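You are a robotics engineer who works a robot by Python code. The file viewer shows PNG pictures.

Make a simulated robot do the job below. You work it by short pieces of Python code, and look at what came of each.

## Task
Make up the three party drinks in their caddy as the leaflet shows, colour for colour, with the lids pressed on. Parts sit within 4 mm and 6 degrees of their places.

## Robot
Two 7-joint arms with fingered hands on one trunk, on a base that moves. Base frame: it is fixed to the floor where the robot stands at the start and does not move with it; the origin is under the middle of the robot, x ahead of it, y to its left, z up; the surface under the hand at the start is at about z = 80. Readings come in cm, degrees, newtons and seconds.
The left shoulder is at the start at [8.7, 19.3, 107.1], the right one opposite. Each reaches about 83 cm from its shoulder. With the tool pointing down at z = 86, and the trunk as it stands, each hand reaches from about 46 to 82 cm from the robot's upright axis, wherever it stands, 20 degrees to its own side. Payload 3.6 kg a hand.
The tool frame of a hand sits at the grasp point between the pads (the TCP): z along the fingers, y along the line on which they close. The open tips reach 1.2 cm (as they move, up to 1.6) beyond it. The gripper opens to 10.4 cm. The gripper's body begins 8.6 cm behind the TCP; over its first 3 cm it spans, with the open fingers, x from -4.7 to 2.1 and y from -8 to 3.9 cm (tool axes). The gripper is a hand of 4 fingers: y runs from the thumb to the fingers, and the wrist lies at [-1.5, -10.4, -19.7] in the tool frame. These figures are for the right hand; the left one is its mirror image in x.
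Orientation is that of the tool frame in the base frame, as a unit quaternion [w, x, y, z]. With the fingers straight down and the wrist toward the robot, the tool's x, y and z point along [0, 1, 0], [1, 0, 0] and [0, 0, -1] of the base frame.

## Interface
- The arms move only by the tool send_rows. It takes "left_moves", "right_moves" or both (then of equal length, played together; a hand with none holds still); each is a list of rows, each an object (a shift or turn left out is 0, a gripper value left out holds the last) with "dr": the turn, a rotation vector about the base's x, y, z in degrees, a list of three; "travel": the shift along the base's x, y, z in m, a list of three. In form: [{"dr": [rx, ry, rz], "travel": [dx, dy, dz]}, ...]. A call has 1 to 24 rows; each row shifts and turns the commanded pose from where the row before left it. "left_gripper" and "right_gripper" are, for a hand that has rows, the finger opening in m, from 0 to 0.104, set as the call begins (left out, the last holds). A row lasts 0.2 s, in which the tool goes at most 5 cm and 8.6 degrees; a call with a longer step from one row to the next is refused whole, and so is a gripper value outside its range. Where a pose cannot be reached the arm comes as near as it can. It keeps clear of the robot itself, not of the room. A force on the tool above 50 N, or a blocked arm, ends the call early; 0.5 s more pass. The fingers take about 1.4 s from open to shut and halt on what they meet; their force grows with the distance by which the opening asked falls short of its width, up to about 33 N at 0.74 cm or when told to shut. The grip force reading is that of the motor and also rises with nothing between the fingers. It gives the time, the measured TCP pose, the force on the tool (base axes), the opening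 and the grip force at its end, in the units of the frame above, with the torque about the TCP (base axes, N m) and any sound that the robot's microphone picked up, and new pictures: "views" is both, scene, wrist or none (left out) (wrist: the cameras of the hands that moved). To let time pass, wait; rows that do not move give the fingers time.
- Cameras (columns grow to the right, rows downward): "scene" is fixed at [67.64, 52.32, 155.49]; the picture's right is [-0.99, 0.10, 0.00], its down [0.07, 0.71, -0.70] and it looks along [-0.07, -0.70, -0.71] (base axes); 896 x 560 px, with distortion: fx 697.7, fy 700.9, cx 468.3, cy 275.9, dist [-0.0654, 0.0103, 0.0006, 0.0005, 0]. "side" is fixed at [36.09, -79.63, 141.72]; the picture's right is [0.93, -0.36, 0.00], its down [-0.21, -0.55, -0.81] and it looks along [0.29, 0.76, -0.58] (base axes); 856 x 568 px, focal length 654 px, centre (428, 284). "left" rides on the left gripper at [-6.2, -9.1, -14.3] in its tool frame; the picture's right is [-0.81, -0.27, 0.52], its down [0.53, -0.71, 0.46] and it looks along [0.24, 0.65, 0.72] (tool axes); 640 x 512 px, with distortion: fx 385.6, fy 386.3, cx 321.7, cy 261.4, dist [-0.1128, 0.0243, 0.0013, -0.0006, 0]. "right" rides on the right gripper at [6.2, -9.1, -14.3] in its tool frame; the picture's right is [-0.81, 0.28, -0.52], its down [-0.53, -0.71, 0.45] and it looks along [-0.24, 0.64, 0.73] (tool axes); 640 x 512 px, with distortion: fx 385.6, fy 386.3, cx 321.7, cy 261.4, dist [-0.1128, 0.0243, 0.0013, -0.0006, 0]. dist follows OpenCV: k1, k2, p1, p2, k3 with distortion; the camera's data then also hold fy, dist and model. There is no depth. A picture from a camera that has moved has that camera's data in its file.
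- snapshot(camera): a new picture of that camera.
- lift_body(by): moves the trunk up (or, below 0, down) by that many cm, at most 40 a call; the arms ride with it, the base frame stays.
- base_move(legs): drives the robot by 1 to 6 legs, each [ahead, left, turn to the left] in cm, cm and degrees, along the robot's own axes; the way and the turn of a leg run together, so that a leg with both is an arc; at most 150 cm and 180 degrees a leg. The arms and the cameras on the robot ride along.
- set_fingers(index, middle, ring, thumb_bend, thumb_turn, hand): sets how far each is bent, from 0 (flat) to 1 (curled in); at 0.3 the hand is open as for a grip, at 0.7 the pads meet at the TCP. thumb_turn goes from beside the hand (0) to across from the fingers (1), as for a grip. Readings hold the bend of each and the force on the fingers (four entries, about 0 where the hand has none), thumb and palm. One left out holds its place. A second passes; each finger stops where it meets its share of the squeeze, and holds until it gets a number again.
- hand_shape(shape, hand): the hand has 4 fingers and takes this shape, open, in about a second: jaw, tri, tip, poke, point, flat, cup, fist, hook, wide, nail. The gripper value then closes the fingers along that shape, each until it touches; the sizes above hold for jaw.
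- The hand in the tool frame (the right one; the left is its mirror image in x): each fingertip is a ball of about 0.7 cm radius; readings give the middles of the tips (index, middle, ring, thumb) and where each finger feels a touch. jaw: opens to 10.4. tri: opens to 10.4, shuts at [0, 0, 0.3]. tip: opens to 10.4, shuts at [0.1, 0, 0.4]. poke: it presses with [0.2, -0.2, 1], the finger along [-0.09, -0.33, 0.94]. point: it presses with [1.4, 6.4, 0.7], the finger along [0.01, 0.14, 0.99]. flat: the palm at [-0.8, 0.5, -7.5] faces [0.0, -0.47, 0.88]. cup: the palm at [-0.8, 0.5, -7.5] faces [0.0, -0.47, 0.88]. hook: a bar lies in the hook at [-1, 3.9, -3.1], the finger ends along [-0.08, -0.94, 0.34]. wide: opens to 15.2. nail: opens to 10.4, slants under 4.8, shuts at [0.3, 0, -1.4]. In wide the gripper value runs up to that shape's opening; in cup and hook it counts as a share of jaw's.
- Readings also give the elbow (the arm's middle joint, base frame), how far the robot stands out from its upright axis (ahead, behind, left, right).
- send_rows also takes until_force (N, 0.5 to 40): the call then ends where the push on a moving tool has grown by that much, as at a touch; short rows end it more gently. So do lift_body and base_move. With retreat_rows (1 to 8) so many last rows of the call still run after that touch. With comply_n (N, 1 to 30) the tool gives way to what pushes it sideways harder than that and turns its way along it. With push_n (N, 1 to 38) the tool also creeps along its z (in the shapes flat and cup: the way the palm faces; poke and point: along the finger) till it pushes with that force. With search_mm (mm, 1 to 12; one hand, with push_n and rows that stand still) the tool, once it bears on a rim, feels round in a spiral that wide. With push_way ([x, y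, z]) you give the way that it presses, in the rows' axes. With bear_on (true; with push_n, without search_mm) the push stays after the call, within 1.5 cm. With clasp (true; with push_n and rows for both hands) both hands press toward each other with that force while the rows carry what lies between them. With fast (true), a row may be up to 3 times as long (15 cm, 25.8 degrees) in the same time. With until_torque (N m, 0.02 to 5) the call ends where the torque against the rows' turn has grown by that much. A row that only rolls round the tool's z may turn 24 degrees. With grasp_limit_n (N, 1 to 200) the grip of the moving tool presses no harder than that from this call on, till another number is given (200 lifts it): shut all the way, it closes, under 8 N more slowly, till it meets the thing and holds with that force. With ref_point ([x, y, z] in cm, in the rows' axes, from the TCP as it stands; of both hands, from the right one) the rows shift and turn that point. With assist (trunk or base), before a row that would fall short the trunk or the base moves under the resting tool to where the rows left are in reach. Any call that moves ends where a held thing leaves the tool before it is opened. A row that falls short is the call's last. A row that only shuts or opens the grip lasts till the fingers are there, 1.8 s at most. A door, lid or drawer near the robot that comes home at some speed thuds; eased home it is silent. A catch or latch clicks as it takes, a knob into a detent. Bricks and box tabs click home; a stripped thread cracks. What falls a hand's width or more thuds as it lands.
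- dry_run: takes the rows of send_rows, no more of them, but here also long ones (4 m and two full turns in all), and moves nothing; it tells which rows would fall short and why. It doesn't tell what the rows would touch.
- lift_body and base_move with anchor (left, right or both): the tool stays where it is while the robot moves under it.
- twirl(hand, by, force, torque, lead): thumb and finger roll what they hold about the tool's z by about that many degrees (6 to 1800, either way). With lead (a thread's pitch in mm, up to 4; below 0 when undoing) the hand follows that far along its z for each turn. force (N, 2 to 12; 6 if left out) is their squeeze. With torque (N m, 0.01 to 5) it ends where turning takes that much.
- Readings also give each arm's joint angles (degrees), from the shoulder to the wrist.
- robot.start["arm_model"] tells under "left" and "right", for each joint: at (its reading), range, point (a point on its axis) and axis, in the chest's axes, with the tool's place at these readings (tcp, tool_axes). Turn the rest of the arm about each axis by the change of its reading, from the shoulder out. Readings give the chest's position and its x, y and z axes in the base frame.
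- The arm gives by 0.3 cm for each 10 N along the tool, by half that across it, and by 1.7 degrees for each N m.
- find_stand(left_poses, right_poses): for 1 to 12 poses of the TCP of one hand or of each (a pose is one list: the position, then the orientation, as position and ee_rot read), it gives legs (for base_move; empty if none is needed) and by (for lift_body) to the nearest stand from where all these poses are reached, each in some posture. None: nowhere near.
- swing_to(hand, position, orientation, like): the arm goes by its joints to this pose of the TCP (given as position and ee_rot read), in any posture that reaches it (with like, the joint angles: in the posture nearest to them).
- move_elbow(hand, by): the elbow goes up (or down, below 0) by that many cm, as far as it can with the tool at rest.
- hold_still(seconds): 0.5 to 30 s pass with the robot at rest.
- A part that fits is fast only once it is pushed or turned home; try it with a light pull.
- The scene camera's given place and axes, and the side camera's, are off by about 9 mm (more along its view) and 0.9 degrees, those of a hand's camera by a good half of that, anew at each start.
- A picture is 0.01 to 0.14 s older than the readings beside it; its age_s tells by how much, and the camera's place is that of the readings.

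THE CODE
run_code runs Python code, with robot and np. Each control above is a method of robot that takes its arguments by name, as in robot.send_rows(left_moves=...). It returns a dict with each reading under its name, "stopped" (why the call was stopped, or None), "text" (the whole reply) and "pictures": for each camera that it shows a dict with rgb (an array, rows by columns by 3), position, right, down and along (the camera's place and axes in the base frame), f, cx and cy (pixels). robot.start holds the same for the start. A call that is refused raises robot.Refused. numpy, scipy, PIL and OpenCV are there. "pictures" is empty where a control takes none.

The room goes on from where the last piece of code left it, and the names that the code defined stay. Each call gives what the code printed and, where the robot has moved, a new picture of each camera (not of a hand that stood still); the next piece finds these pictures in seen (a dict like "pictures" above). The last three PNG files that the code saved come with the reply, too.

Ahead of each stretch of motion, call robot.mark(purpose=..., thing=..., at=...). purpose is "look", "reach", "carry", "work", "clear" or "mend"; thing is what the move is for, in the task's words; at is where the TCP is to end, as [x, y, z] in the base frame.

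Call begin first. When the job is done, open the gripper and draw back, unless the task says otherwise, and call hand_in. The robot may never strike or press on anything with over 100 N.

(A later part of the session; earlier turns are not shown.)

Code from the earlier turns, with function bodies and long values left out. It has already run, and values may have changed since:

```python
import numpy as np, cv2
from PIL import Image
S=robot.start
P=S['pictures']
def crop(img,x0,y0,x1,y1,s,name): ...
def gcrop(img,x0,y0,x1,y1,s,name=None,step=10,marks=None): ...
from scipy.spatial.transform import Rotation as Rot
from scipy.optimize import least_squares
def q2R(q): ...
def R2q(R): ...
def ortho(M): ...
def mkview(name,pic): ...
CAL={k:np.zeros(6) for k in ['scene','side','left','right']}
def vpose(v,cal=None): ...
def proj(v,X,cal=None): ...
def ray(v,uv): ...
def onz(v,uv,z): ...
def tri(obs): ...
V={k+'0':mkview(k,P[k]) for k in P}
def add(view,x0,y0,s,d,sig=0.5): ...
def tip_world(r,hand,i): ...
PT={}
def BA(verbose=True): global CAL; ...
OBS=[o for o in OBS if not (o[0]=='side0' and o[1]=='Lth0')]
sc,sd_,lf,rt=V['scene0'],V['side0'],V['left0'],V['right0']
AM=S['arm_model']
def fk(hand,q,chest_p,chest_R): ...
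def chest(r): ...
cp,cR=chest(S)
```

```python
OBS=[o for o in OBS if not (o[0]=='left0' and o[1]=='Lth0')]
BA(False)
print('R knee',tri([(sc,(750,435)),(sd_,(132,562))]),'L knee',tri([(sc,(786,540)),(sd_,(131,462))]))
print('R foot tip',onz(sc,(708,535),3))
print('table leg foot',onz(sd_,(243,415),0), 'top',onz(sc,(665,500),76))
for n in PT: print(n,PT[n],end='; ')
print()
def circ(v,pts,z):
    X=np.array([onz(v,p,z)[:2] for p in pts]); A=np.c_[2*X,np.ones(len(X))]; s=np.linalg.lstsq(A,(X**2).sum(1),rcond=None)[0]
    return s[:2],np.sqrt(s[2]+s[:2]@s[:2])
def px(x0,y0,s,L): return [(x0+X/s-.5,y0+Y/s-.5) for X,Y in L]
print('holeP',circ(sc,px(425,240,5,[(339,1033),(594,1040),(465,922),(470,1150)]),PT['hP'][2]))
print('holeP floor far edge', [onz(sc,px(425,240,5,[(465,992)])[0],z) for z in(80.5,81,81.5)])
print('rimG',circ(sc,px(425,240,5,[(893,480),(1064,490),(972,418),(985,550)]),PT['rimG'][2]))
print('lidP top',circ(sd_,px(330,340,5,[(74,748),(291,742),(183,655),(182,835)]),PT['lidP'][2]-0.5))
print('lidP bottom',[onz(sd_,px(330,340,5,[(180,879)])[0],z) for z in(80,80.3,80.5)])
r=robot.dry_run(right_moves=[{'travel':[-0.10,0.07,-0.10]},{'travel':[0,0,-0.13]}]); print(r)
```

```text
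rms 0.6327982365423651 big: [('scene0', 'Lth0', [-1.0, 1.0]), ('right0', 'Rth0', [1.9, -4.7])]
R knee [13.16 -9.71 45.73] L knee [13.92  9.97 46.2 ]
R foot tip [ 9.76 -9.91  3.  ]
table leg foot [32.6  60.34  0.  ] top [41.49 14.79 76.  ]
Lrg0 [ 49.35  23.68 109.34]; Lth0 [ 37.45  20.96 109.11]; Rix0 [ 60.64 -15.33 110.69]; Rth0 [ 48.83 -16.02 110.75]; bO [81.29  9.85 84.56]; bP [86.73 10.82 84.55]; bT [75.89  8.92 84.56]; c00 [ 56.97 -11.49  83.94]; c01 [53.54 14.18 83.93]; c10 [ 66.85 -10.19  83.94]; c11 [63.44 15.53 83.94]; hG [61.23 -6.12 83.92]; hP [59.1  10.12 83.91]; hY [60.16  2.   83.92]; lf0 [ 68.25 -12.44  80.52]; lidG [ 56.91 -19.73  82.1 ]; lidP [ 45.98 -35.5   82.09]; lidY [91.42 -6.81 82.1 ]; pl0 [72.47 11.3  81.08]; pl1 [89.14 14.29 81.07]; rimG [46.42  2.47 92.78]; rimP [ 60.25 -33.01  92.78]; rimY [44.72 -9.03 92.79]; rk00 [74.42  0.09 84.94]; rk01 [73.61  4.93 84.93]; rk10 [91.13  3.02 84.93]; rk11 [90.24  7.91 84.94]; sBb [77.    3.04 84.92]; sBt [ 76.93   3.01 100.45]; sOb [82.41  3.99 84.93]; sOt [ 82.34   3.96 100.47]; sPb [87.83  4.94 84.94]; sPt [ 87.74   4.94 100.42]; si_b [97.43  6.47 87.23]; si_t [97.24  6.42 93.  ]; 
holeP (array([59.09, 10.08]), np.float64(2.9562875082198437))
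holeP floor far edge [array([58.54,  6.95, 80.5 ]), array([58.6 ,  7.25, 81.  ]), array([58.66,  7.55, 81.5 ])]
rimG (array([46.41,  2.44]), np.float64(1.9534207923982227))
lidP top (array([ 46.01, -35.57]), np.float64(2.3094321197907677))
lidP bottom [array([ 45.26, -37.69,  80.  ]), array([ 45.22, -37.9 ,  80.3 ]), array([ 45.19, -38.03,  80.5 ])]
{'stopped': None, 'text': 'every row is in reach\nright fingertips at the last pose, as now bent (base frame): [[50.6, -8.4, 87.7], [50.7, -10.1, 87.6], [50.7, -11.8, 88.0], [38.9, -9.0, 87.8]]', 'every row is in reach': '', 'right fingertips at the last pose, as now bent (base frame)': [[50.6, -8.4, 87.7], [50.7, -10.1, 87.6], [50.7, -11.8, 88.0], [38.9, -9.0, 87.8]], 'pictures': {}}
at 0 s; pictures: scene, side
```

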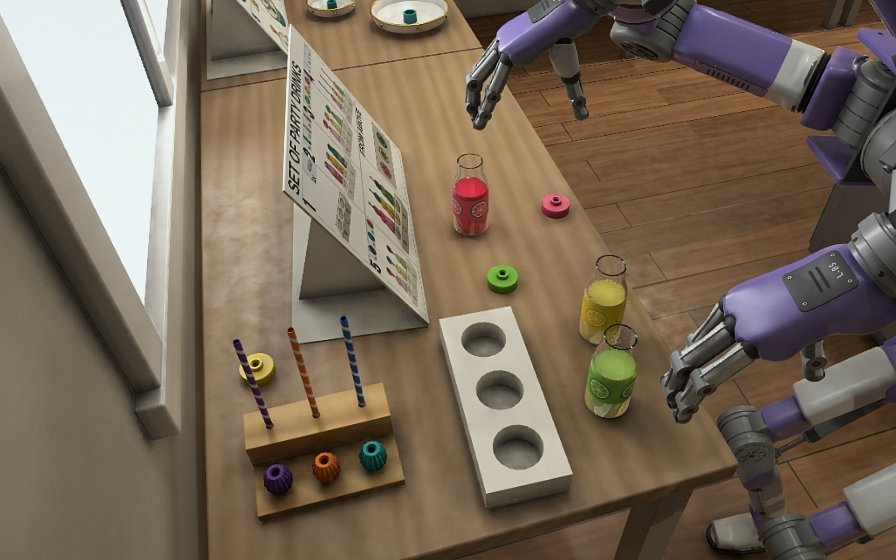

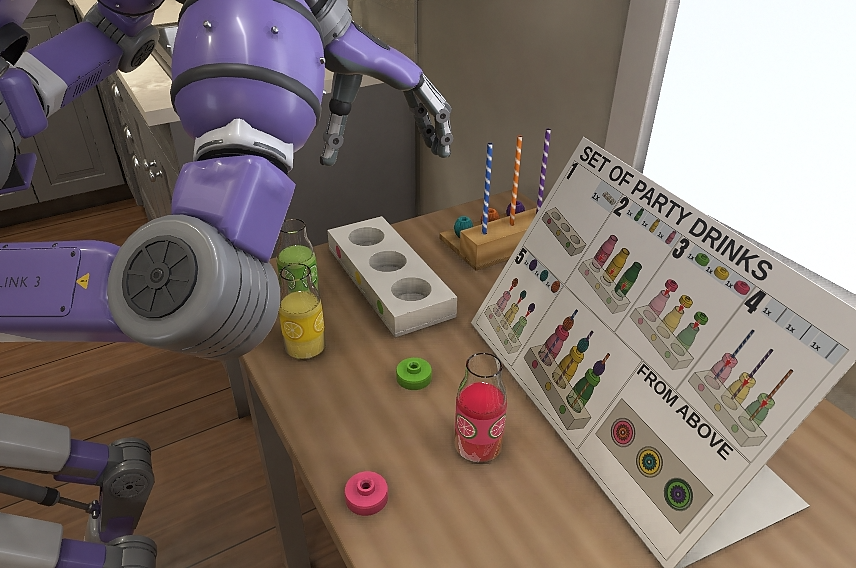

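```python
def ring(c,r,n=48,ax=(0,0,1)):
    ax=np.array(ax,float); ax/=np.linalg.norm(ax); u=np.cross(ax,[0,1,0.01]); u/=np.linalg.norm(u); w=np.cross(ax,u)
    t=np.linspace(0,2*np.pi,n,endpoint=False); return np.array(c)+r*(np.outer(np.cos(t),u)+np.outer(np.sin(t),w))
def ov(v,X,center=None,half=60,s=8,name=None):
    U=proj(v,np.array(X)) if len(X) else np.zeros((0,2))
    c=U.mean(0) if center is None else (proj(v,np.array(center,float)) if len(center)==3 else np.array(center))
    Hh,W=v['rgb'].shape[:2]
    x0=int(np.clip(c[0]-half,0,W-2*half));y0=int(np.clip(c[1]-half,0,Hh-2*half))
    return gcrop(v['rgb'],x0,y0,x0+2*half,y0+2*half,s,name,marks=U)
def save(ims,name):
    h=max(i.shape[0] for i in ims)
    Image.fromarray(np.hstack([np.pad(i,((0,h-i.shape[0]),(0,0),(0,0))) for i in ims])).save(name)
def bottle(c,z0=80.25,n=36):
    return np.vstack([ring([c[0],c[1],z0+h],r,n) for h,r in[(0,2.7),(8,2.7),(11,1.95),(12.55,1.95)]])
save([ov(sd_,bottle(PT['rimP']),half=64,s=6),ov(sc,bottle(PT['rimG']),half=64,s=6)],'a.png')
def lid(c,z0=80.25,n=36):
    return np.vstack([ring([c[0],c[1],z0+h],r,n) for h,r in[(0,2.3),(1.35,2.3),(1.85,0.9)]])
save([ov(sd_,lid(PT['lidP']),half=32,s=12),ov(rt,lid(PT['lidG']),half=32,s=12)],'b.png')
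def Rdown(yaw=0,pitch=0,roll=0):
    R0=np.array([[0,1,0],[1,0,0],[0,0,-1.]]).T
    return Rot.from_euler('z',yaw,degrees=True).as_matrix()@Rot.from_euler('y',pitch,degrees=True).as_matrix()@Rot.from_euler('x',roll,degrees=True).as_matrix()@R0
def ik(hand,p,R,cp,cR,q0,ez=None,w=0.002):
    lo,hi=np.array(AM[hand]['range']).T
    def f(q):
        pp,RR,pts,_=fk(hand,q,cp,cR)
        r=[pp-p,Rot.from_matrix(RR@R.T).as_rotvec()*30,w*(q-q0)]
        if ez is not None: r.append([0.05*(pts[3][2]-ez)])
        return np.concatenate(r)
    s=least_squares(f,np.clip(q0,lo+.01,hi-.01),bounds=(lo,hi)); pp,RR,pts,_=fk(hand,s.x,cp,cR)
    return s.x,np.linalg.norm(s.fun[:6]),pts
for h,p,yaw in[('right',(60.25,-33,88),0),('right',(59.1,10.1,88),15),('right',(44.7,-9,88),15),('right',(46.4,2.5,88),30),('left',(46.4,2.5,88),-20),('left',(61.2,-6.1,88),-10),('right',(46,-35.5,81.5),0)]:
    for ez in(80,105,130):
        q,e,pts=ik(h,np.array(p),Rdown(yaw),cp,cR,np.array(S[h+'_joint angles']),ez,w=0.0005)
        print(h,p,yaw,q.round(0),round(e,2),'elbow',pts[3].round(0))
```

```text
right (60.25, -33, 88) 0 [  75.   35.   -4.   98. -145.   97. -172.] 0.03 elbow [ 28. -37.  89.]
right (60.25, -33, 88) 0 [ 114.   66.  -75.   98. -113.   64. -146.] 0.0 elbow [ 24. -47. 105.]
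right (60.25, -33, 88) 0 [ 166.   56. -147.   98.  -96.   37. -136.] 0.02 elbow [ 24. -44. 118.]
right (59.1, 10.1, 88) 15 [  91.   -6.  -43.   86. -164.   99. -146.] 0.03 elbow [ 35. -14.  92.]
right (59.1, 10.1, 88) 15 [ 120.    9.  -83.   86. -127.   78. -117.] 0.0 elbow [ 40. -21. 105.]
right (59.1, 10.1, 88) 15 [ 166.  -14. -147.   86.  -73.   24. -105.] 0.01 elbow [ 33. -10. 125.]
right (44.7, -9, 88) 15 [  74.   27.  -32.  138. -144.  115. -138.] 0.04 elbow [ 29. -32.  87.]
right (44.7, -9, 88) 15 [ 118.   51.  -81.  138. -125.   84. -108.] 0.0 elbow [ 30. -42. 105.]
right (44.7, -9, 88) 15 [ 170.   36. -139.  138. -123.   48.  -82.] 0.01 elbow [ 29. -36. 124.]
right (46.4, 2.5, 88) 30 [  74.    4.  -36.  124. -156.  115. -156.] 0.02 elbow [ 31. -20.  85.]
right (46.4, 2.5, 88) 30 [ 120.   31.  -84.  124. -124.   79. -115.] 0.0 elbow [ 37. -33. 105.]
right (46.4, 2.5, 88) 30 [ 170.   12. -137.  124. -120.   32.  -81.] 0.0 elbow [ 32. -24. 128.]
left (46.4, 2.5, 88) -20 [  77.   16.  -38.  130.   30. -115.   38.] 0.03 elbow [31. 26. 86.]
left (46.4, 2.5, 88) -20 [119.  38. -83. 130.  54. -84.  72.] 0.0 elbow [ 35.  36. 105.]
left (46.4, 2.5, 88) -20 [ 170.   20. -138.  130.   59.  -40.  103.] 0.0 elbow [ 31.  28. 127.]
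left (61.2, -6.1, 88) -10 [  81.  -20.  -19.   86.  -10. -100.   12.] 0.02 elbow [32.  8. 89.]
left (61.2, -6.1, 88) -10 [120.  13. -83.  86.  52. -79.  64.] 0.0 elbow [ 40.  24. 105.]
left (61.2, -6.1, 88) -10 [ 164.   -8. -147.   86.  102.  -27.   78.] 0.01 elbow [ 34.  13. 125.]
right (46, -35.5, 81.5) 0 [ 170.   94. -146.  126. -123.   54. -137.] 0.1 elbow [ 10. -50. 105.]
right (46, -35.5, 81.5) 0 [ 169.   93. -145.  125. -123.   53. -136.] 0.0 elbow [ 10. -50. 105.]
right (46, -35.5, 81.5) 0 [  10.  134.  -17.  125. -164.   17.  -64.] 0.02 elbow [ 20. -42. 125.]
at 0 s; pictures: a.png, b.png
```

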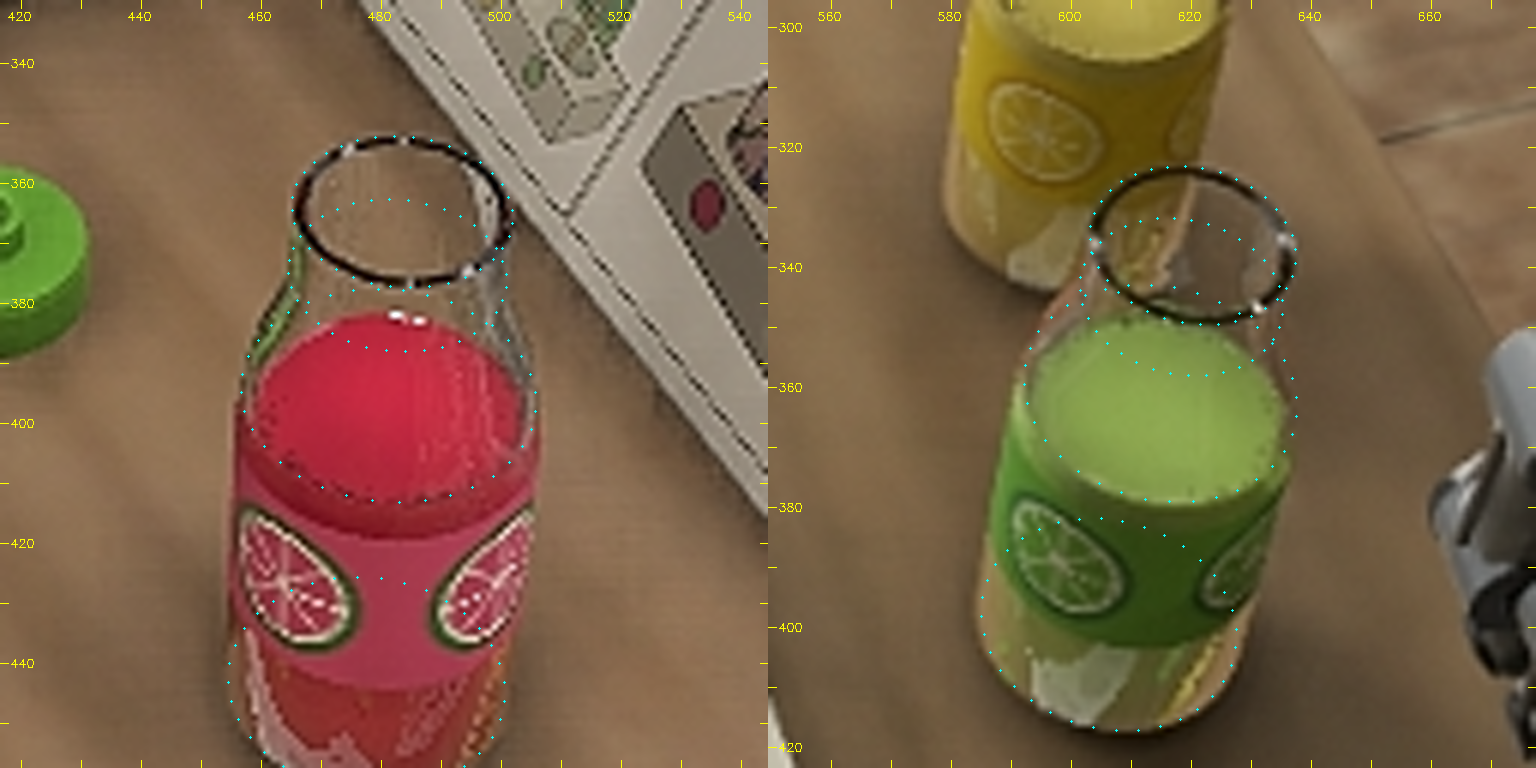

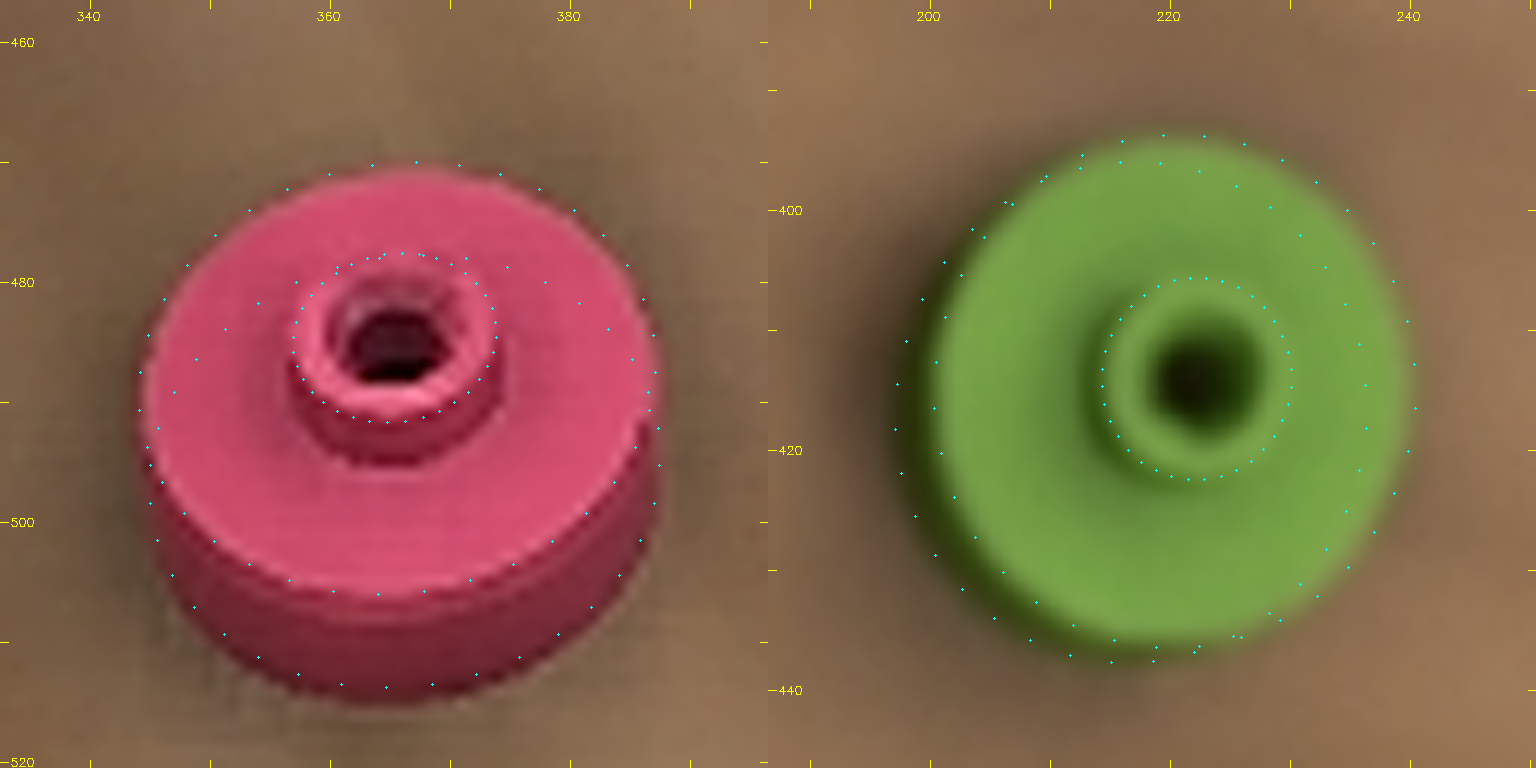

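```python
from scipy.interpolate import PchipInterpolator, CubicSpline
from scipy.spatial.transform import Slerp
LAST=dict(S)
def upd(r):
    for k,v in r.items():
        if k not in('pictures',): LAST[k]=v
    return r
def pose(hand,r=None):
    r=r or LAST; return np.array(r[hand+'_position'],float),q2R(np.array(r[hand+'_ee_rot'],float))
def plan(start,vias,speed=14,n=None,wspeed=28,blend=3.0):
    ps=[start[0]]+[np.array(v[0],float) for v in vias]; Rs=[start[1]]+[v[1] for v in vias]
    # dense polyline with rounded corners
    seg=[max(np.linalg.norm(ps[i+1]-ps[i]),np.degrees(Rot.from_matrix(Rs[i+1]@Rs[i].T).magnitude())*speed/wspeed,1e-4) for i in range(len(vias))]
    s=np.r_[0,np.cumsum(seg)]; L=s[-1]
    sl=Slerp(s,Rot.from_matrix(np.array(Rs)))
    def lin(u): return np.array([np.interp(u,s,np.array(ps)[:,k]) for k in range(3)])
    def at(u):
        for i in range(1,len(s)-1):
            b=min(blend,seg[i-1]/2,seg[i]/2)
            if abs(u-s[i])<b:
                t=(u-s[i]+b)/(2*b); return (1-t)**2*lin(s[i]-b)+2*t*(1-t)*ps[i]+t*t*lin(s[i]+b)
        return lin(u)
    if n is None: n=int(np.clip(np.ceil(L/speed/0.2)+2,3,24))
    t=(np.arange(n)+.5)/n; ramp=min(0.5,max(0.22,2.5/n))
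    w=np.minimum(1,np.minimum(t,1-t)/ramp); w=np.sin(w*np.pi/2); u=np.r_[0,np.cumsum(w)]/w.sum()*L; u[-1]=L
    Pp=[at(a) for a in u]; RR=sl(np.clip(u,0,L)).as_matrix()
    rows=[{'travel':((Pp[i+1]-Pp[i])/100).tolist(),'dr':np.degrees(Rot.from_matrix(RR[i+1]@RR[i].T).as_rotvec()).tolist()} for i in range(n)]
    return rows,Pp,RR
def show(r,hand):
    p,R=pose(hand,r); e=Rot.from_matrix(R@Rdown().T).as_euler('ZYX',degrees=True)
    print(f"t={r['time']} stop={r['stopped']} {hand} p={p} ypr={e} F={r[hand+'_wrist_force']} T={r[hand+'_wrist_torque']} w={r[hand+'_grip_width']} gf={r[hand+'_grip_force']} ff={r[hand+'_finger forces']}")
    print('   tips',r[hand+'_fingertips'],'q',r[hand+'_joint angles'],'elbow',r[hand+'_elbow'],'chest',r['chest position'],'base',r['robot x, y, heading'])
    known=set(S.keys())
    ex={k:v for k,v in r.items() if k not in known}
    if ex: print('   extra',ex)
def move(hand,vias,grip=None,speed=14,n=None,blend=3.0,wspeed=28,quiet=False,**kw):
    rows,_,_=plan(pose(hand),vias,speed,n,wspeed,blend)
    a={hand+'_moves':rows}
    if grip is not None: a[hand+'_gripper']=grip/100
    r=upd(robot.send_rows(**a,**kw))
    if not quiet: show(r,hand)
    return r
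def dry(hand,vias,start=None,**kw):
    rows,_,_=plan(pose(hand),vias,**kw); print(robot.dry_run(**{hand+'_moves':rows})['text'])
def grip(hand,w,rows=1,**kw):
    r=upd(robot.send_rows(**{hand+'_moves':[{} for _ in range(rows)],hand+'_gripper':w/100},**kw)); show(r,hand); return r
def snap(tag,cams):
    for c in cams:
        r=robot.snapshot(camera=c); V[c+tag]=mkview(c,r['pictures'][c]); V[c+tag]['read']=dict(LAST)
def take(tag):
    for c,p in seen.items():
        V[c+tag]=mkview(c,p); V[c+tag]['read']=dict(LAST)
robot.mark(purpose='reach',thing='pink bottle',at=[60.25,-33.0,87.3])
r=upd(robot.hand_shape(shape='tri',hand='right')); show(r,'right')
r=move('right',[((60.0,-32.0,103),Rdown(0)),((60.25,-33.0,98),Rdown(0))],grip=8.6)
```

```text
t=0.9 stop=None right p=[ 54.76 -15.96 110.94] ypr=[ 0.08 -0.08 -0.08] F=[0.1, 0.2, 0.4] T=[-0.02, 0.01, 0.0] w=10.21 gf=0.0 ff=[0.1, 0.1, 0.1, 0.0, 0.1, 0.0]
   tips [[0.81, 5.75, 0.27], [-0.87, 5.84, 0.43], [-2.43, -0.69, -5.02], [-0.04, -5.94, 0.21]] q [130.4, 38.2, -51.7, 100.6, -111.6, 110.6, -129.7] elbow [34.24, -36.61, 111.72] chest [6.98, 0.02, 108.13] base [0.22, -0.05, -0.2]
t=3.5 stop=None right p=[ 60.23 -33.04  98.05] ypr=[0.08 0.   0.  ] F=[0.6, 0.7, 0.5] T=[0.05, 0.0, -0.03] w=8.51 gf=0.2 ff=[0.1, 0.0, 0.0, 0.0, 0.0, 0.0]
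   tips [[0.8, 4.99, 0.43], [-0.96, 5.02, 0.43], [-2.47, -0.62, -5.44], [0.04, -5.05, 0.31]] q [111.5, 61.3, -55.8, 94.6, -112.4, 81.2, -151.9] elbow [25.61, -45.2, 106.39] chest [6.78, -0.06, 109.45] base [0.22, -0.05, -0.2]
   extra {"right joints allow a turn about the tool's z of": [130.0, -10.0]}
at 4 s; pictures: scene, right, side
```

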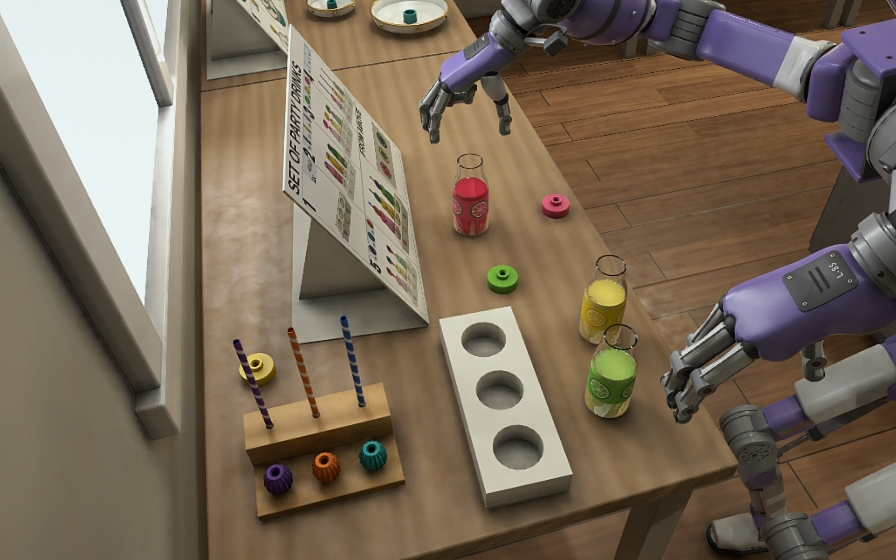

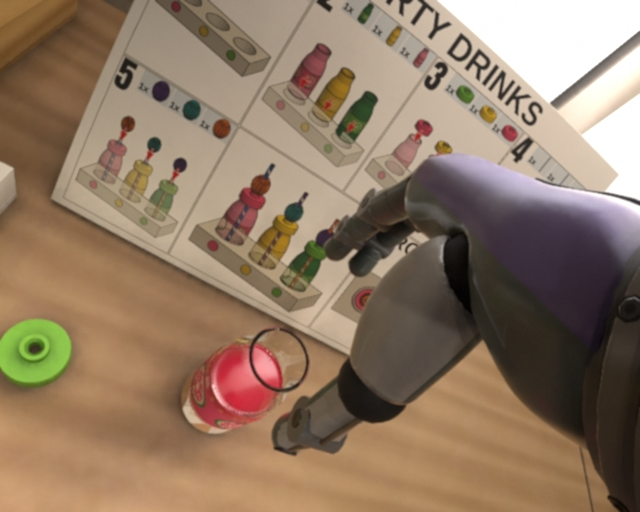

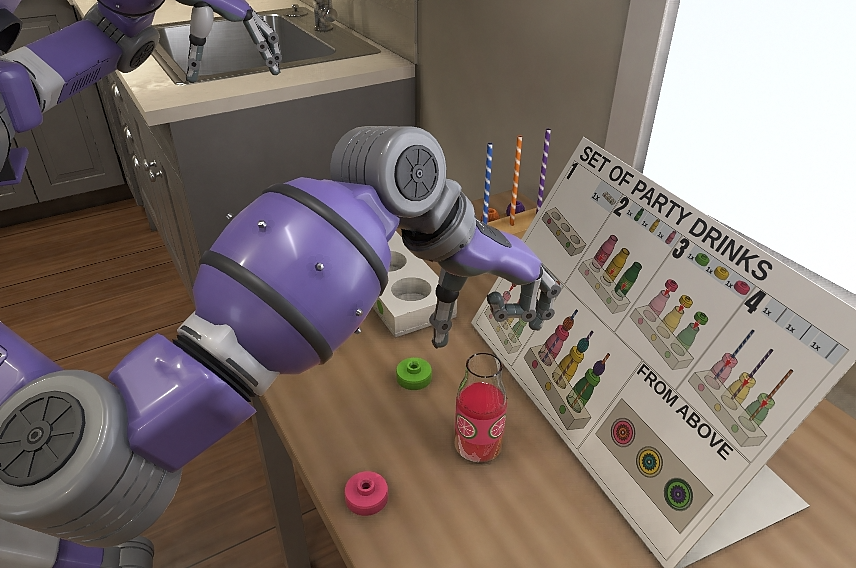

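```python
take('1')
v=V['right1']
save([ov(v,ring(PT['rimP'],1.95),half=45,s=8),ov(v,lid(PT['lidG'],80.15),half=45,s=8)],'a.png')
tips=[tip_world(LAST,'right',i) for i in range(4)]
save([ov(V['scene1'],np.vstack([tips,vpose(v)[1]]),center=(495,75),half=85,s=5),ov(V['side1'],tips,center=(480,290),half=70,s=6)],'b.png')
gcrop(v['rgb'],0,60,260,260,5,'c.png',marks=proj(v,np.array([PT['lf0'],PT['c10']])));
```

```text
at 4 s; pictures: a.png, b.png, c.png
```

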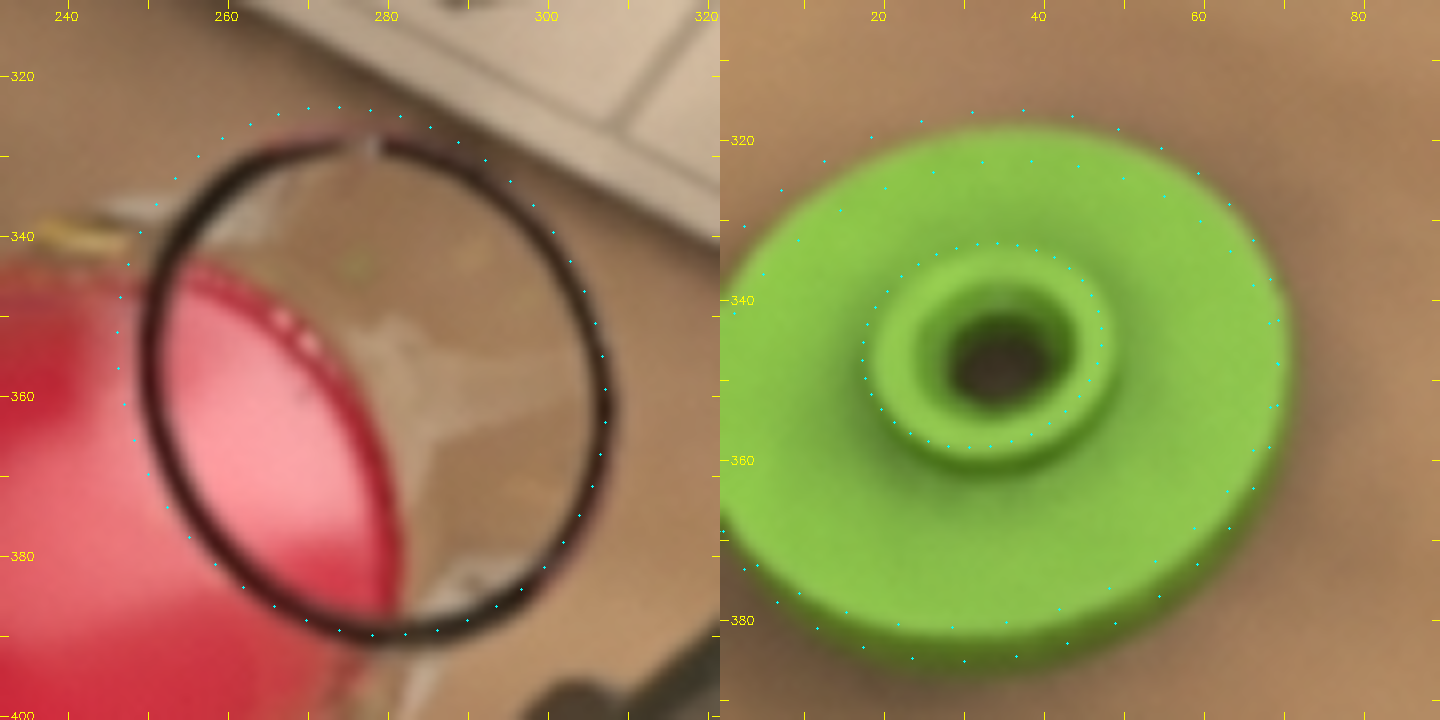

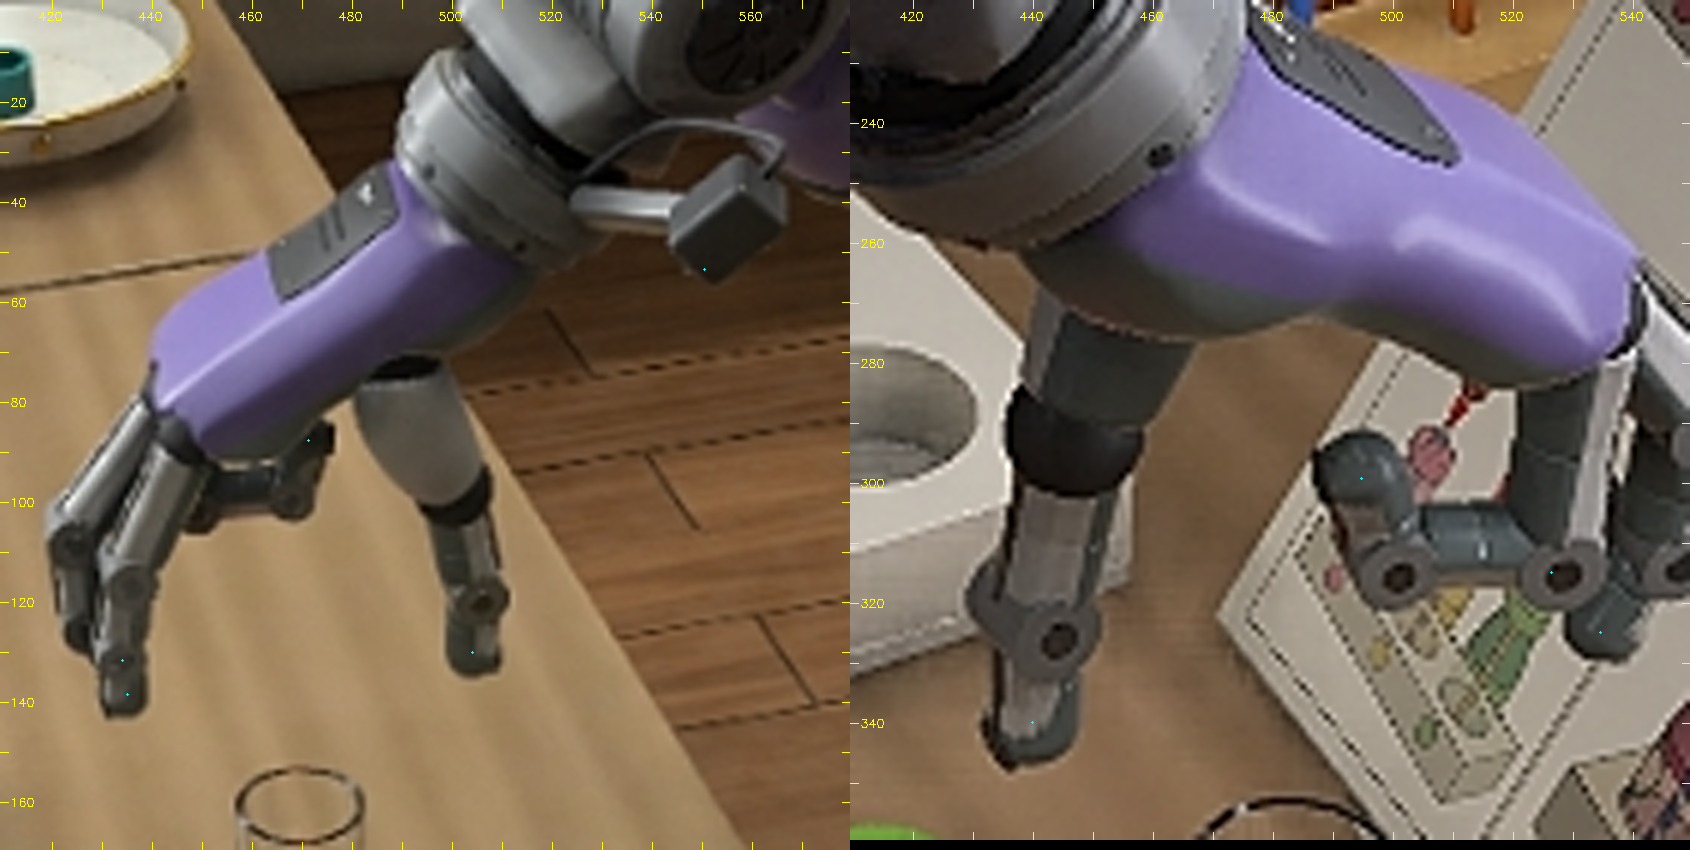

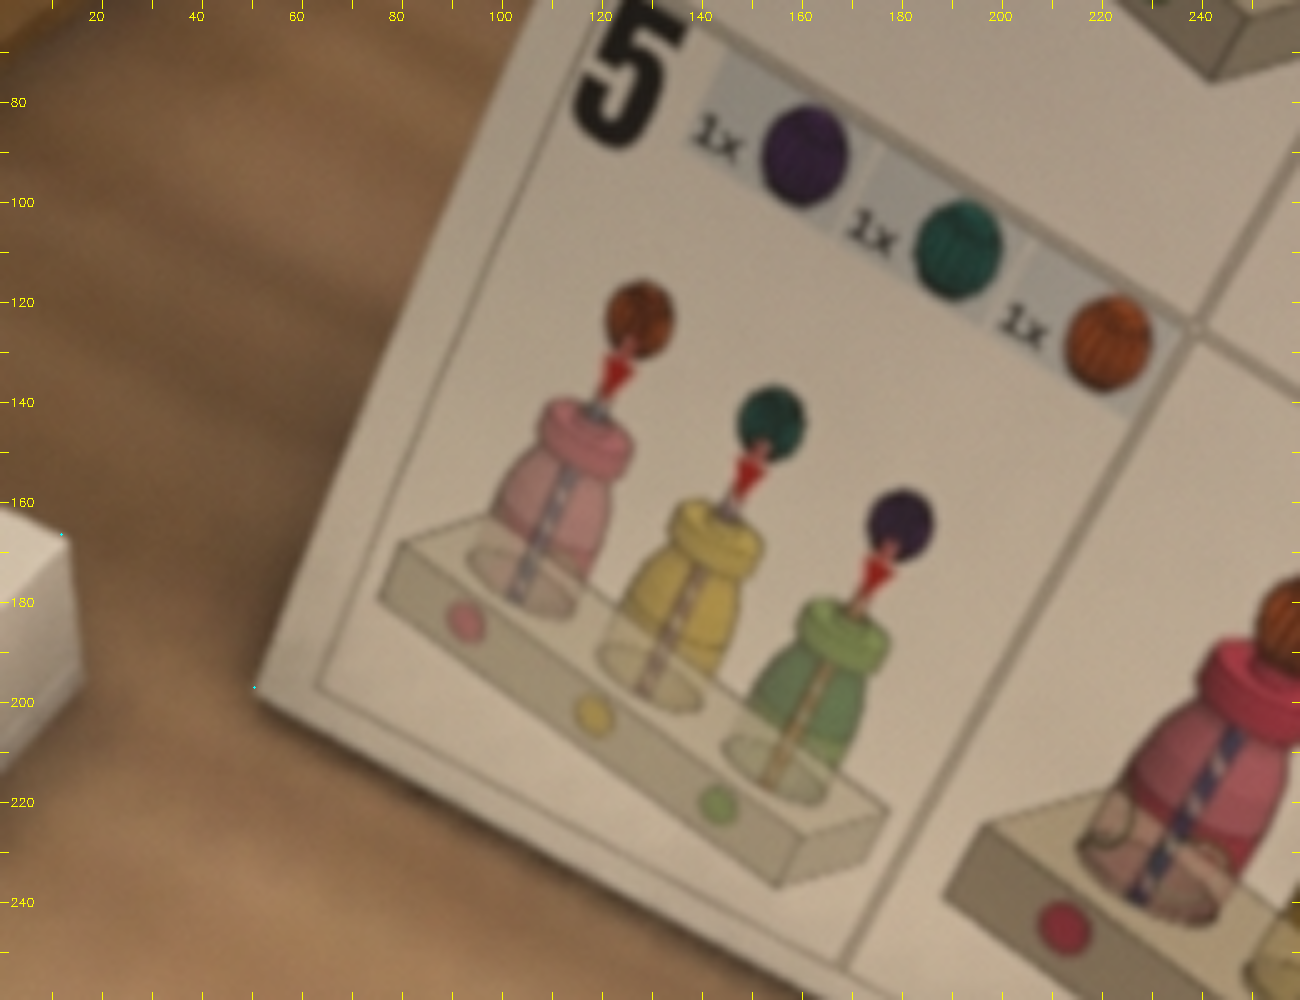

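```python
from scipy.ndimage import map_coordinates, gaussian_filter
def samp(v,U):
    if 'fl' not in v: v['fl']=gaussian_filter(v['rgb'].astype(float),(0.6,0.6,0))
    return np.stack([map_coordinates(v['fl'][...,k],[U[...,1],U[...,0]],order=1,mode='nearest') for k in range(3)],-1)
def edges(v,c,r,mode,rng,n=60,ax=(0,0,1),keep=None):
    X=ring(c,r,n,ax); U=proj(v,X); T=np.roll(U,-1,0)-np.roll(U,1,0); N=np.c_[T[:,1],-T[:,0]]; N/=np.linalg.norm(N,axis=1)[:,None]
    if np.sum(N*(U-U.mean(0)))<0: N=-N
    t=np.arange(-rng,rng+.01,0.2); G=U[:,None]+t[None,:,None]*N[:,None]
    if mode=='ridge':
        I=samp(v,G).max(-1); I1=samp(v,G+2.0*N[:,None]).max(-1); I2=samp(v,G-2.0*N[:,None]).max(-1); sco=np.minimum(I1,I2)-I+0.5*((I1+I2)/2-I)
    else:
        D=samp(v,G+.6*N[:,None])-samp(v,G-.6*N[:,None])
        sco=np.linalg.norm(D,axis=-1) if mode=='edge' else (D.sum(-1) if mode=='up' else (-D.sum(-1) if mode=='down' else D@np.array(mode,float)))
    k=sco.argmax(1); ok=(k>0)&(k<len(t)-1)&(sco.max(1)>0.25*np.percentile(sco.max(1),75))
    Hh,W=v['rgb'].shape[:2]; ok&=(U[:,0]>3)&(U[:,0]<W-4)&(U[:,1]>3)&(U[:,1]<Hh-4)
    if keep is not None: ok&=keep(X,U)
    return np.where(ok)[0],G[np.arange(n),k],N
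def fitc(v,c,r,mode='edge',rng=4,free_r=True,keep=None,n=60):
    x=np.array([c[0],c[1],r],float)
    for it,g in enumerate([rng,max(2,rng/2),1.6]):
        i,E,N=edges(v,[x[0],x[1],c[2]],x[2],mode,g,n,keep=keep)
        f=lambda y:np.r_[((proj(v,ring([y[0],y[1],c[2]],y[2],n))-E)*N).sum(1)[i],(y[2]-r)*(0.1 if free_r else 300)]
        s=least_squares(f,x,loss='cauchy',f_scale=0.5); x=s.x
    C=np.array([x[0],x[1],c[2]]); return C,x[2],proj(v,C),len(i),np.median(abs(s.fun))
def setobs(vn,name,uv,sig):
    global OBS
    OBS=[o for o in OBS if not(o[0]==vn and o[1]==name)]+[(vn,name,np.array(uv,float),sig)]
def auto(vn,name,r,mode,rng=3,sig=0.3,use=True,**kw):
    C,rr,uv,n,m=fitc(V[vn],PT[name],r,mode,rng,**kw); print(vn,name,'d',(C-PT[name])[:2],'r',round(rr,3),'n',n,'med',round(m,2))
    if use: setobs(vn,name,uv,sig)
    return C,rr
for vn,ns in[('scene0','PYG'),('side0','PYG'),('left0','PYG'),('right0','YG')]:
    for k in ns: auto(vn,'h'+k,2.95,'up')
for vn,ns in[('scene0','PYG'),('side0','PY'),('right0','Y'),('right1','P')]:
    for k in ns: auto(vn,'rim'+k,1.85,'ridge',rng=5 if 'right' in vn else 2.5)
add('right1',0,60,5,dict(c10=(68,541),lf0=(256,694)),0.7)
setobs('right1','lidG',(33.8,346.0),0.5)
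BA()
```

```text
scene0 hP d [ 0.01 -0.  ] r 2.937 n 60 med 0.2
scene0 hY d [ 0.04 -0.02] r 2.934 n 60 med 0.19
scene0 hG d [ 0.03 -0.02] r 2.936 n 60 med 0.19
side0 hP d [ 0.01 -0.02] r 2.907 n 60 med 0.2
side0 hY d [ 0.04 -0.02] r 2.905 n 60 med 0.2
side0 hG d [ 0.03 -0.02] r 2.917 n 60 med 0.18
left0 hP d [0.07 0.02] r 2.925 n 60 med 0.2
left0 hY d [0.07 0.  ] r 2.942 n 60 med 0.18
left0 hG d [ 0.05 -0.  ] r 2.932 n 60 med 0.18
right0 hY d [ 0.07 -0.02] r 2.916 n 60 med 0.2
right0 hG d [ 0.06 -0.01] r 2.908 n 60 med 0.18
scene0 rimP d [-0.04  0.07] r 1.797 n 60 med 0.19
scene0 rimY d [-0.02  0.02] r 1.812 n 57 med 0.19
scene0 rimG d [-0.    0.02] r 1.824 n 54 med 0.19
side0 rimP d [ 0.04 -0.  ] r 1.823 n 54 med 0.19
side0 rimY d [-0.02 -0.07] r 1.827 n 52 med 0.19
right0 rimY d [ 0.05 -0.07] r 1.838 n 44 med 0.18
right1 rimP d [-0.07 -0.15] r 1.813 n 58 med 0.19
scene [-0.49  0.07  0.78 -0.03 -0.57  0.58] [0.21 0.16 0.21 0.11 0.14 0.12]
side [ 0.24  0.71  1.27 -0.14 -0.27 -0.56] [0.21 0.21 0.2  0.12 0.13 0.1 ]
left [-0.23  0.29  1.8   0.08  0.16  0.23] [0.17 0.14 0.14 0.14 0.14 0.12]
right [-0.04  0.2  -0.78 -0.17 -0.02  0.09] [0.12 0.14 0.12 0.09 0.13 0.13]
Lrg0 [ 49.36  23.7  109.33] [0.09 0.09 0.1 ]
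Lth0 [ 37.45  20.97 109.1 ] [0.09 0.09 0.1 ]
Rix0 [ 60.64 -15.34 110.71] [0.09 0.1  0.1 ]
Rth0 [ 48.82 -16.05 110.75] [0.09 0.09 0.09]
bO [81.39  9.8  84.51] [0.14 0.15 0.15]
bP [86.85 10.76 84.5 ] [0.15 0.15 0.16]
bT [75.97  8.88 84.52] [0.13 0.14 0.15]
c00 [ 56.95 -11.56  83.91] [0.11 0.13 0.14]
c01 [53.56 14.18 83.9 ] [0.12 0.13 0.14]
c10 [ 66.86 -10.29  83.91] [0.11 0.13 0.14]
c11 [63.49 15.53 83.91] [0.13 0.14 0.14]
hG [61.28 -6.2  83.9 ] [0.11 0.13 0.14]
hP [59.16 10.11 83.89] [0.11 0.13 0.14]
hY [60.23  1.95 83.9 ] [0.11 0.12 0.14]
lf0 [ 68.23 -12.54  80.47] [0.13 0.14 0.17]
lidG [ 56.87 -19.83  82.06] [0.11 0.12 0.15]
lidP [ 45.89 -35.66  82.05] [0.13 0.15 0.15]
lidY [91.52 -6.94 82.06] [0.16 0.16 0.15]
pl0 [72.55 11.26 81.03] [0.13 0.14 0.16]
pl1 [89.26 14.24 81.02] [0.16 0.16 0.17]
rimG [46.41  2.47 92.74] [0.1  0.12 0.13]
rimP [ 60.18 -33.22  92.74] [0.11 0.13 0.13]
rimY [44.67 -9.11 92.73] [0.1  0.12 0.13]
rk00 [74.48  0.01 84.89] [0.12 0.14 0.15]
rk01 [73.67  4.88 84.89] [0.12 0.14 0.15]
rk10 [91.25  2.93 84.88] [0.16 0.16 0.15]
rk11 [90.36  7.84 84.89] [0.16 0.16 0.15]
sBb [77.07  2.98 84.88] [0.13 0.14 0.15]
sBt [ 77.02   2.96 100.46] [0.12 0.13 0.14]
sOb [82.5   3.92 84.89] [0.14 0.14 0.15]
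sOt [ 82.45   3.91 100.47] [0.13 0.14 0.14]
sPb [87.94  4.86 84.9 ] [0.15 0.15 0.15]
sPt [ 87.87   4.88 100.42] [0.14 0.14 0.14]
si_b [97.58  6.37 87.18] [0.2  0.18 0.21]
si_t [97.39  6.34 92.97] [0.2  0.18 0.2 ]
rms 0.6996903862940882 big: [('scene0', 'Rix0', [0.7, 1.2]), ('scene0', 'Lth0', [-1.2, 0.5]), ('side0', 'bO', [-0.9, 0.9]), ('right0', 'Rth0', [1.5, -5.8])]
at 4 s; pictures: none, as the robot has not moved
```

```python
robot.mark(purpose='reach',thing='pink bottle',at=[60.15,-33.2,92.0])
r=move('right',[((60.15,-33.2,92.0),Rdown(0))],grip=6.0,speed=8,until_force=6)
if not r['stopped']:
    r=grip('right',0,grasp_limit_n=18)
```

```text
t=6.5 stop=None right p=[ 60.18 -33.15  91.94] ypr=[ 0.08 -0.08 -0.08] F=[-0.9, -0.6, -0.2] T=[-0.05, 0.0, 0.0] w=5.9 gf=0.0 ff=[0.0, 0.0, 0.0, 0.0, 0.0, 0.0]
   tips [[0.87, 3.7, 0.42], [-0.89, 3.74, 0.33], [-2.54, -0.64, -5.55], [0.04, -3.74, 0.27]] q [103.8, 63.6, -57.5, 97.0, -115.4, 73.1, -149.8] elbow [24.38, -46.1, 104.33] chest [6.78, -0.06, 109.45] base [0.22, -0.05, -0.2]
   extra {"right joints allow a turn about the tool's z of": [140.0, -10.0]}
t=8.2 stop=None right p=[ 60.18 -33.15  91.92] ypr=[ 0.08 -0.08 -0.08] F=[-0.7, 0.3, -0.1] T=[-0.01, -0.02, -0.01] w=3.16 gf=12.9 ff=[5.0, 3.4, 0.0, 0.1, 8.4, 0.1]
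   tips [[0.94, 2.28, 0.45], [-0.89, 2.2, 0.45], [-2.5, -0.74, -5.71], [0.01, -2.48, 0.31]] q [103.8, 63.6, -57.5, 97.0, -115.4, 73.1, -149.8] elbow [24.38, -46.1, 104.33] chest [6.78, -0.06, 109.45] base [0.22, -0.05, -0.2]
   extra {'left_mean force': [0.07, -0.16, -0.18], 'right_mean force': [0.3, -0.02, 0.03], 'right_touch': [[0.79, 1.78, 0.36], [-0.61, 1.68, 0.49], None, [0.03, -1.87, 0.33]], "right joints allow a turn about the tool's z of": [140.0, -10.0]}
at 8 s; pictures: scene, right, side
```

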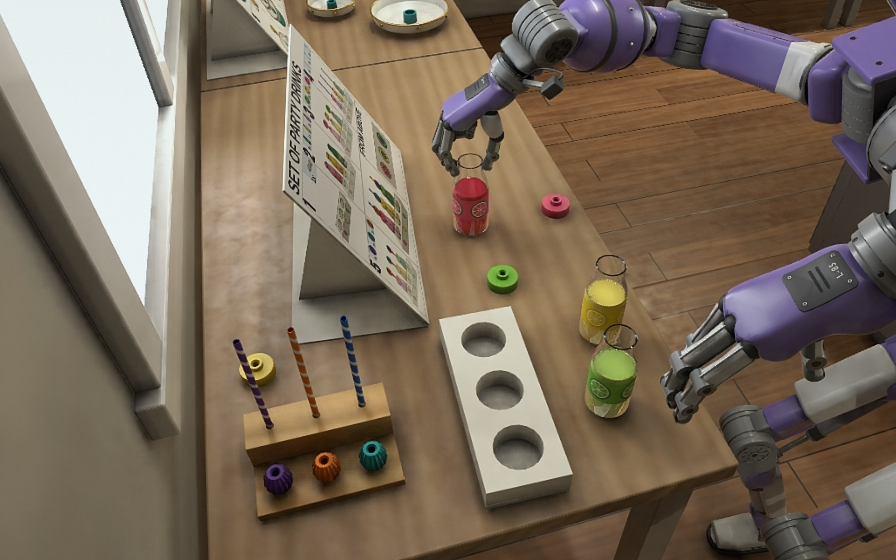

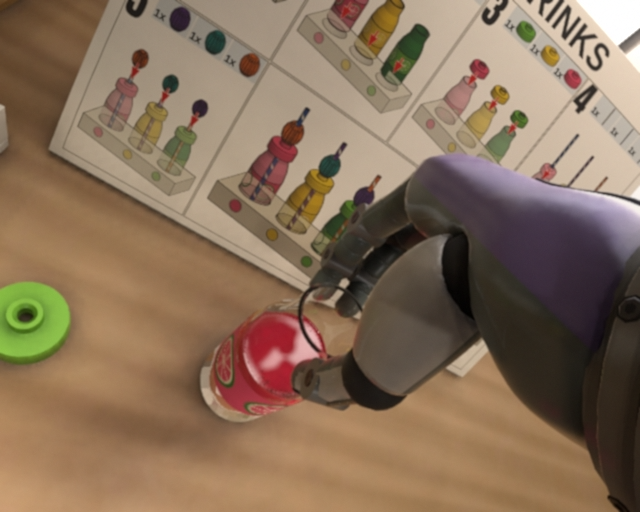

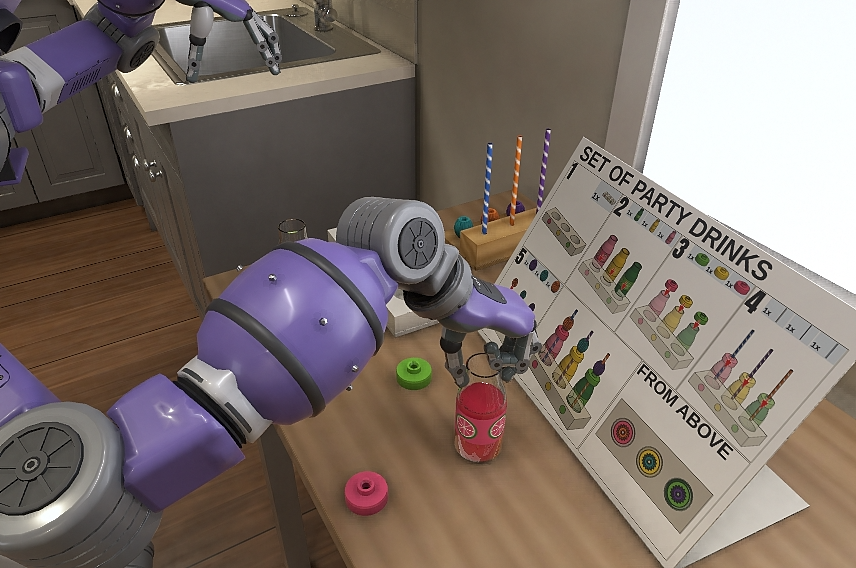

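```python
take('2')
vias=[((60.15,-33.2,99.5),Rdown(0)),((59.2,8.5,99.5),Rdown(20)),((59.16,10.11,97.0),Rdown(20))]
dry('right',vias)
robot.mark(purpose='carry',thing='pink bottle',at=[59.16,10.11,92.8])
r=move('right',vias,speed=12,blend=3.2)
```

```text
every row is in reach
right fingertips at the last pose, as now bent (base frame): [[61.0, 11.8, 96.6], [61.5, 10.1, 96.6], [59.3, 7.6, 102.7], [56.8, 9.3, 96.7]]
t=13.5 stop=None right p=[59.08 10.14 96.86] ypr=[19.7   0.07  0.09] F=[-0.5, -0.1, -3.2] T=[-0.01, -0.01, 0.0] w=2.97 gf=18.3 ff=[10.0, 7.1, 0.0, 0.0, 16.6, 0.0]
   tips [[0.9, 2.28, 0.42], [-0.89, 2.2, 0.45], [-2.42, -0.44, -6.57], [0.15, -2.39, 0.34]] q [120.3, 7.0, -69.8, 83.1, -125.4, 86.2, -129.3] elbow [39.77, -20.1, 107.36] chest [6.8, -0.06, 109.45] base [0.22, -0.05, -0.2]
   extra {'right_touch': [[0.85, 1.87, 0.41], [-0.65, 1.84, 0.41], None, [0.06, -1.95, 0.3]], "right joints allow a turn about the tool's z of": [70.0, -30.0]}
at 14 s; pictures: scene, right, side
```

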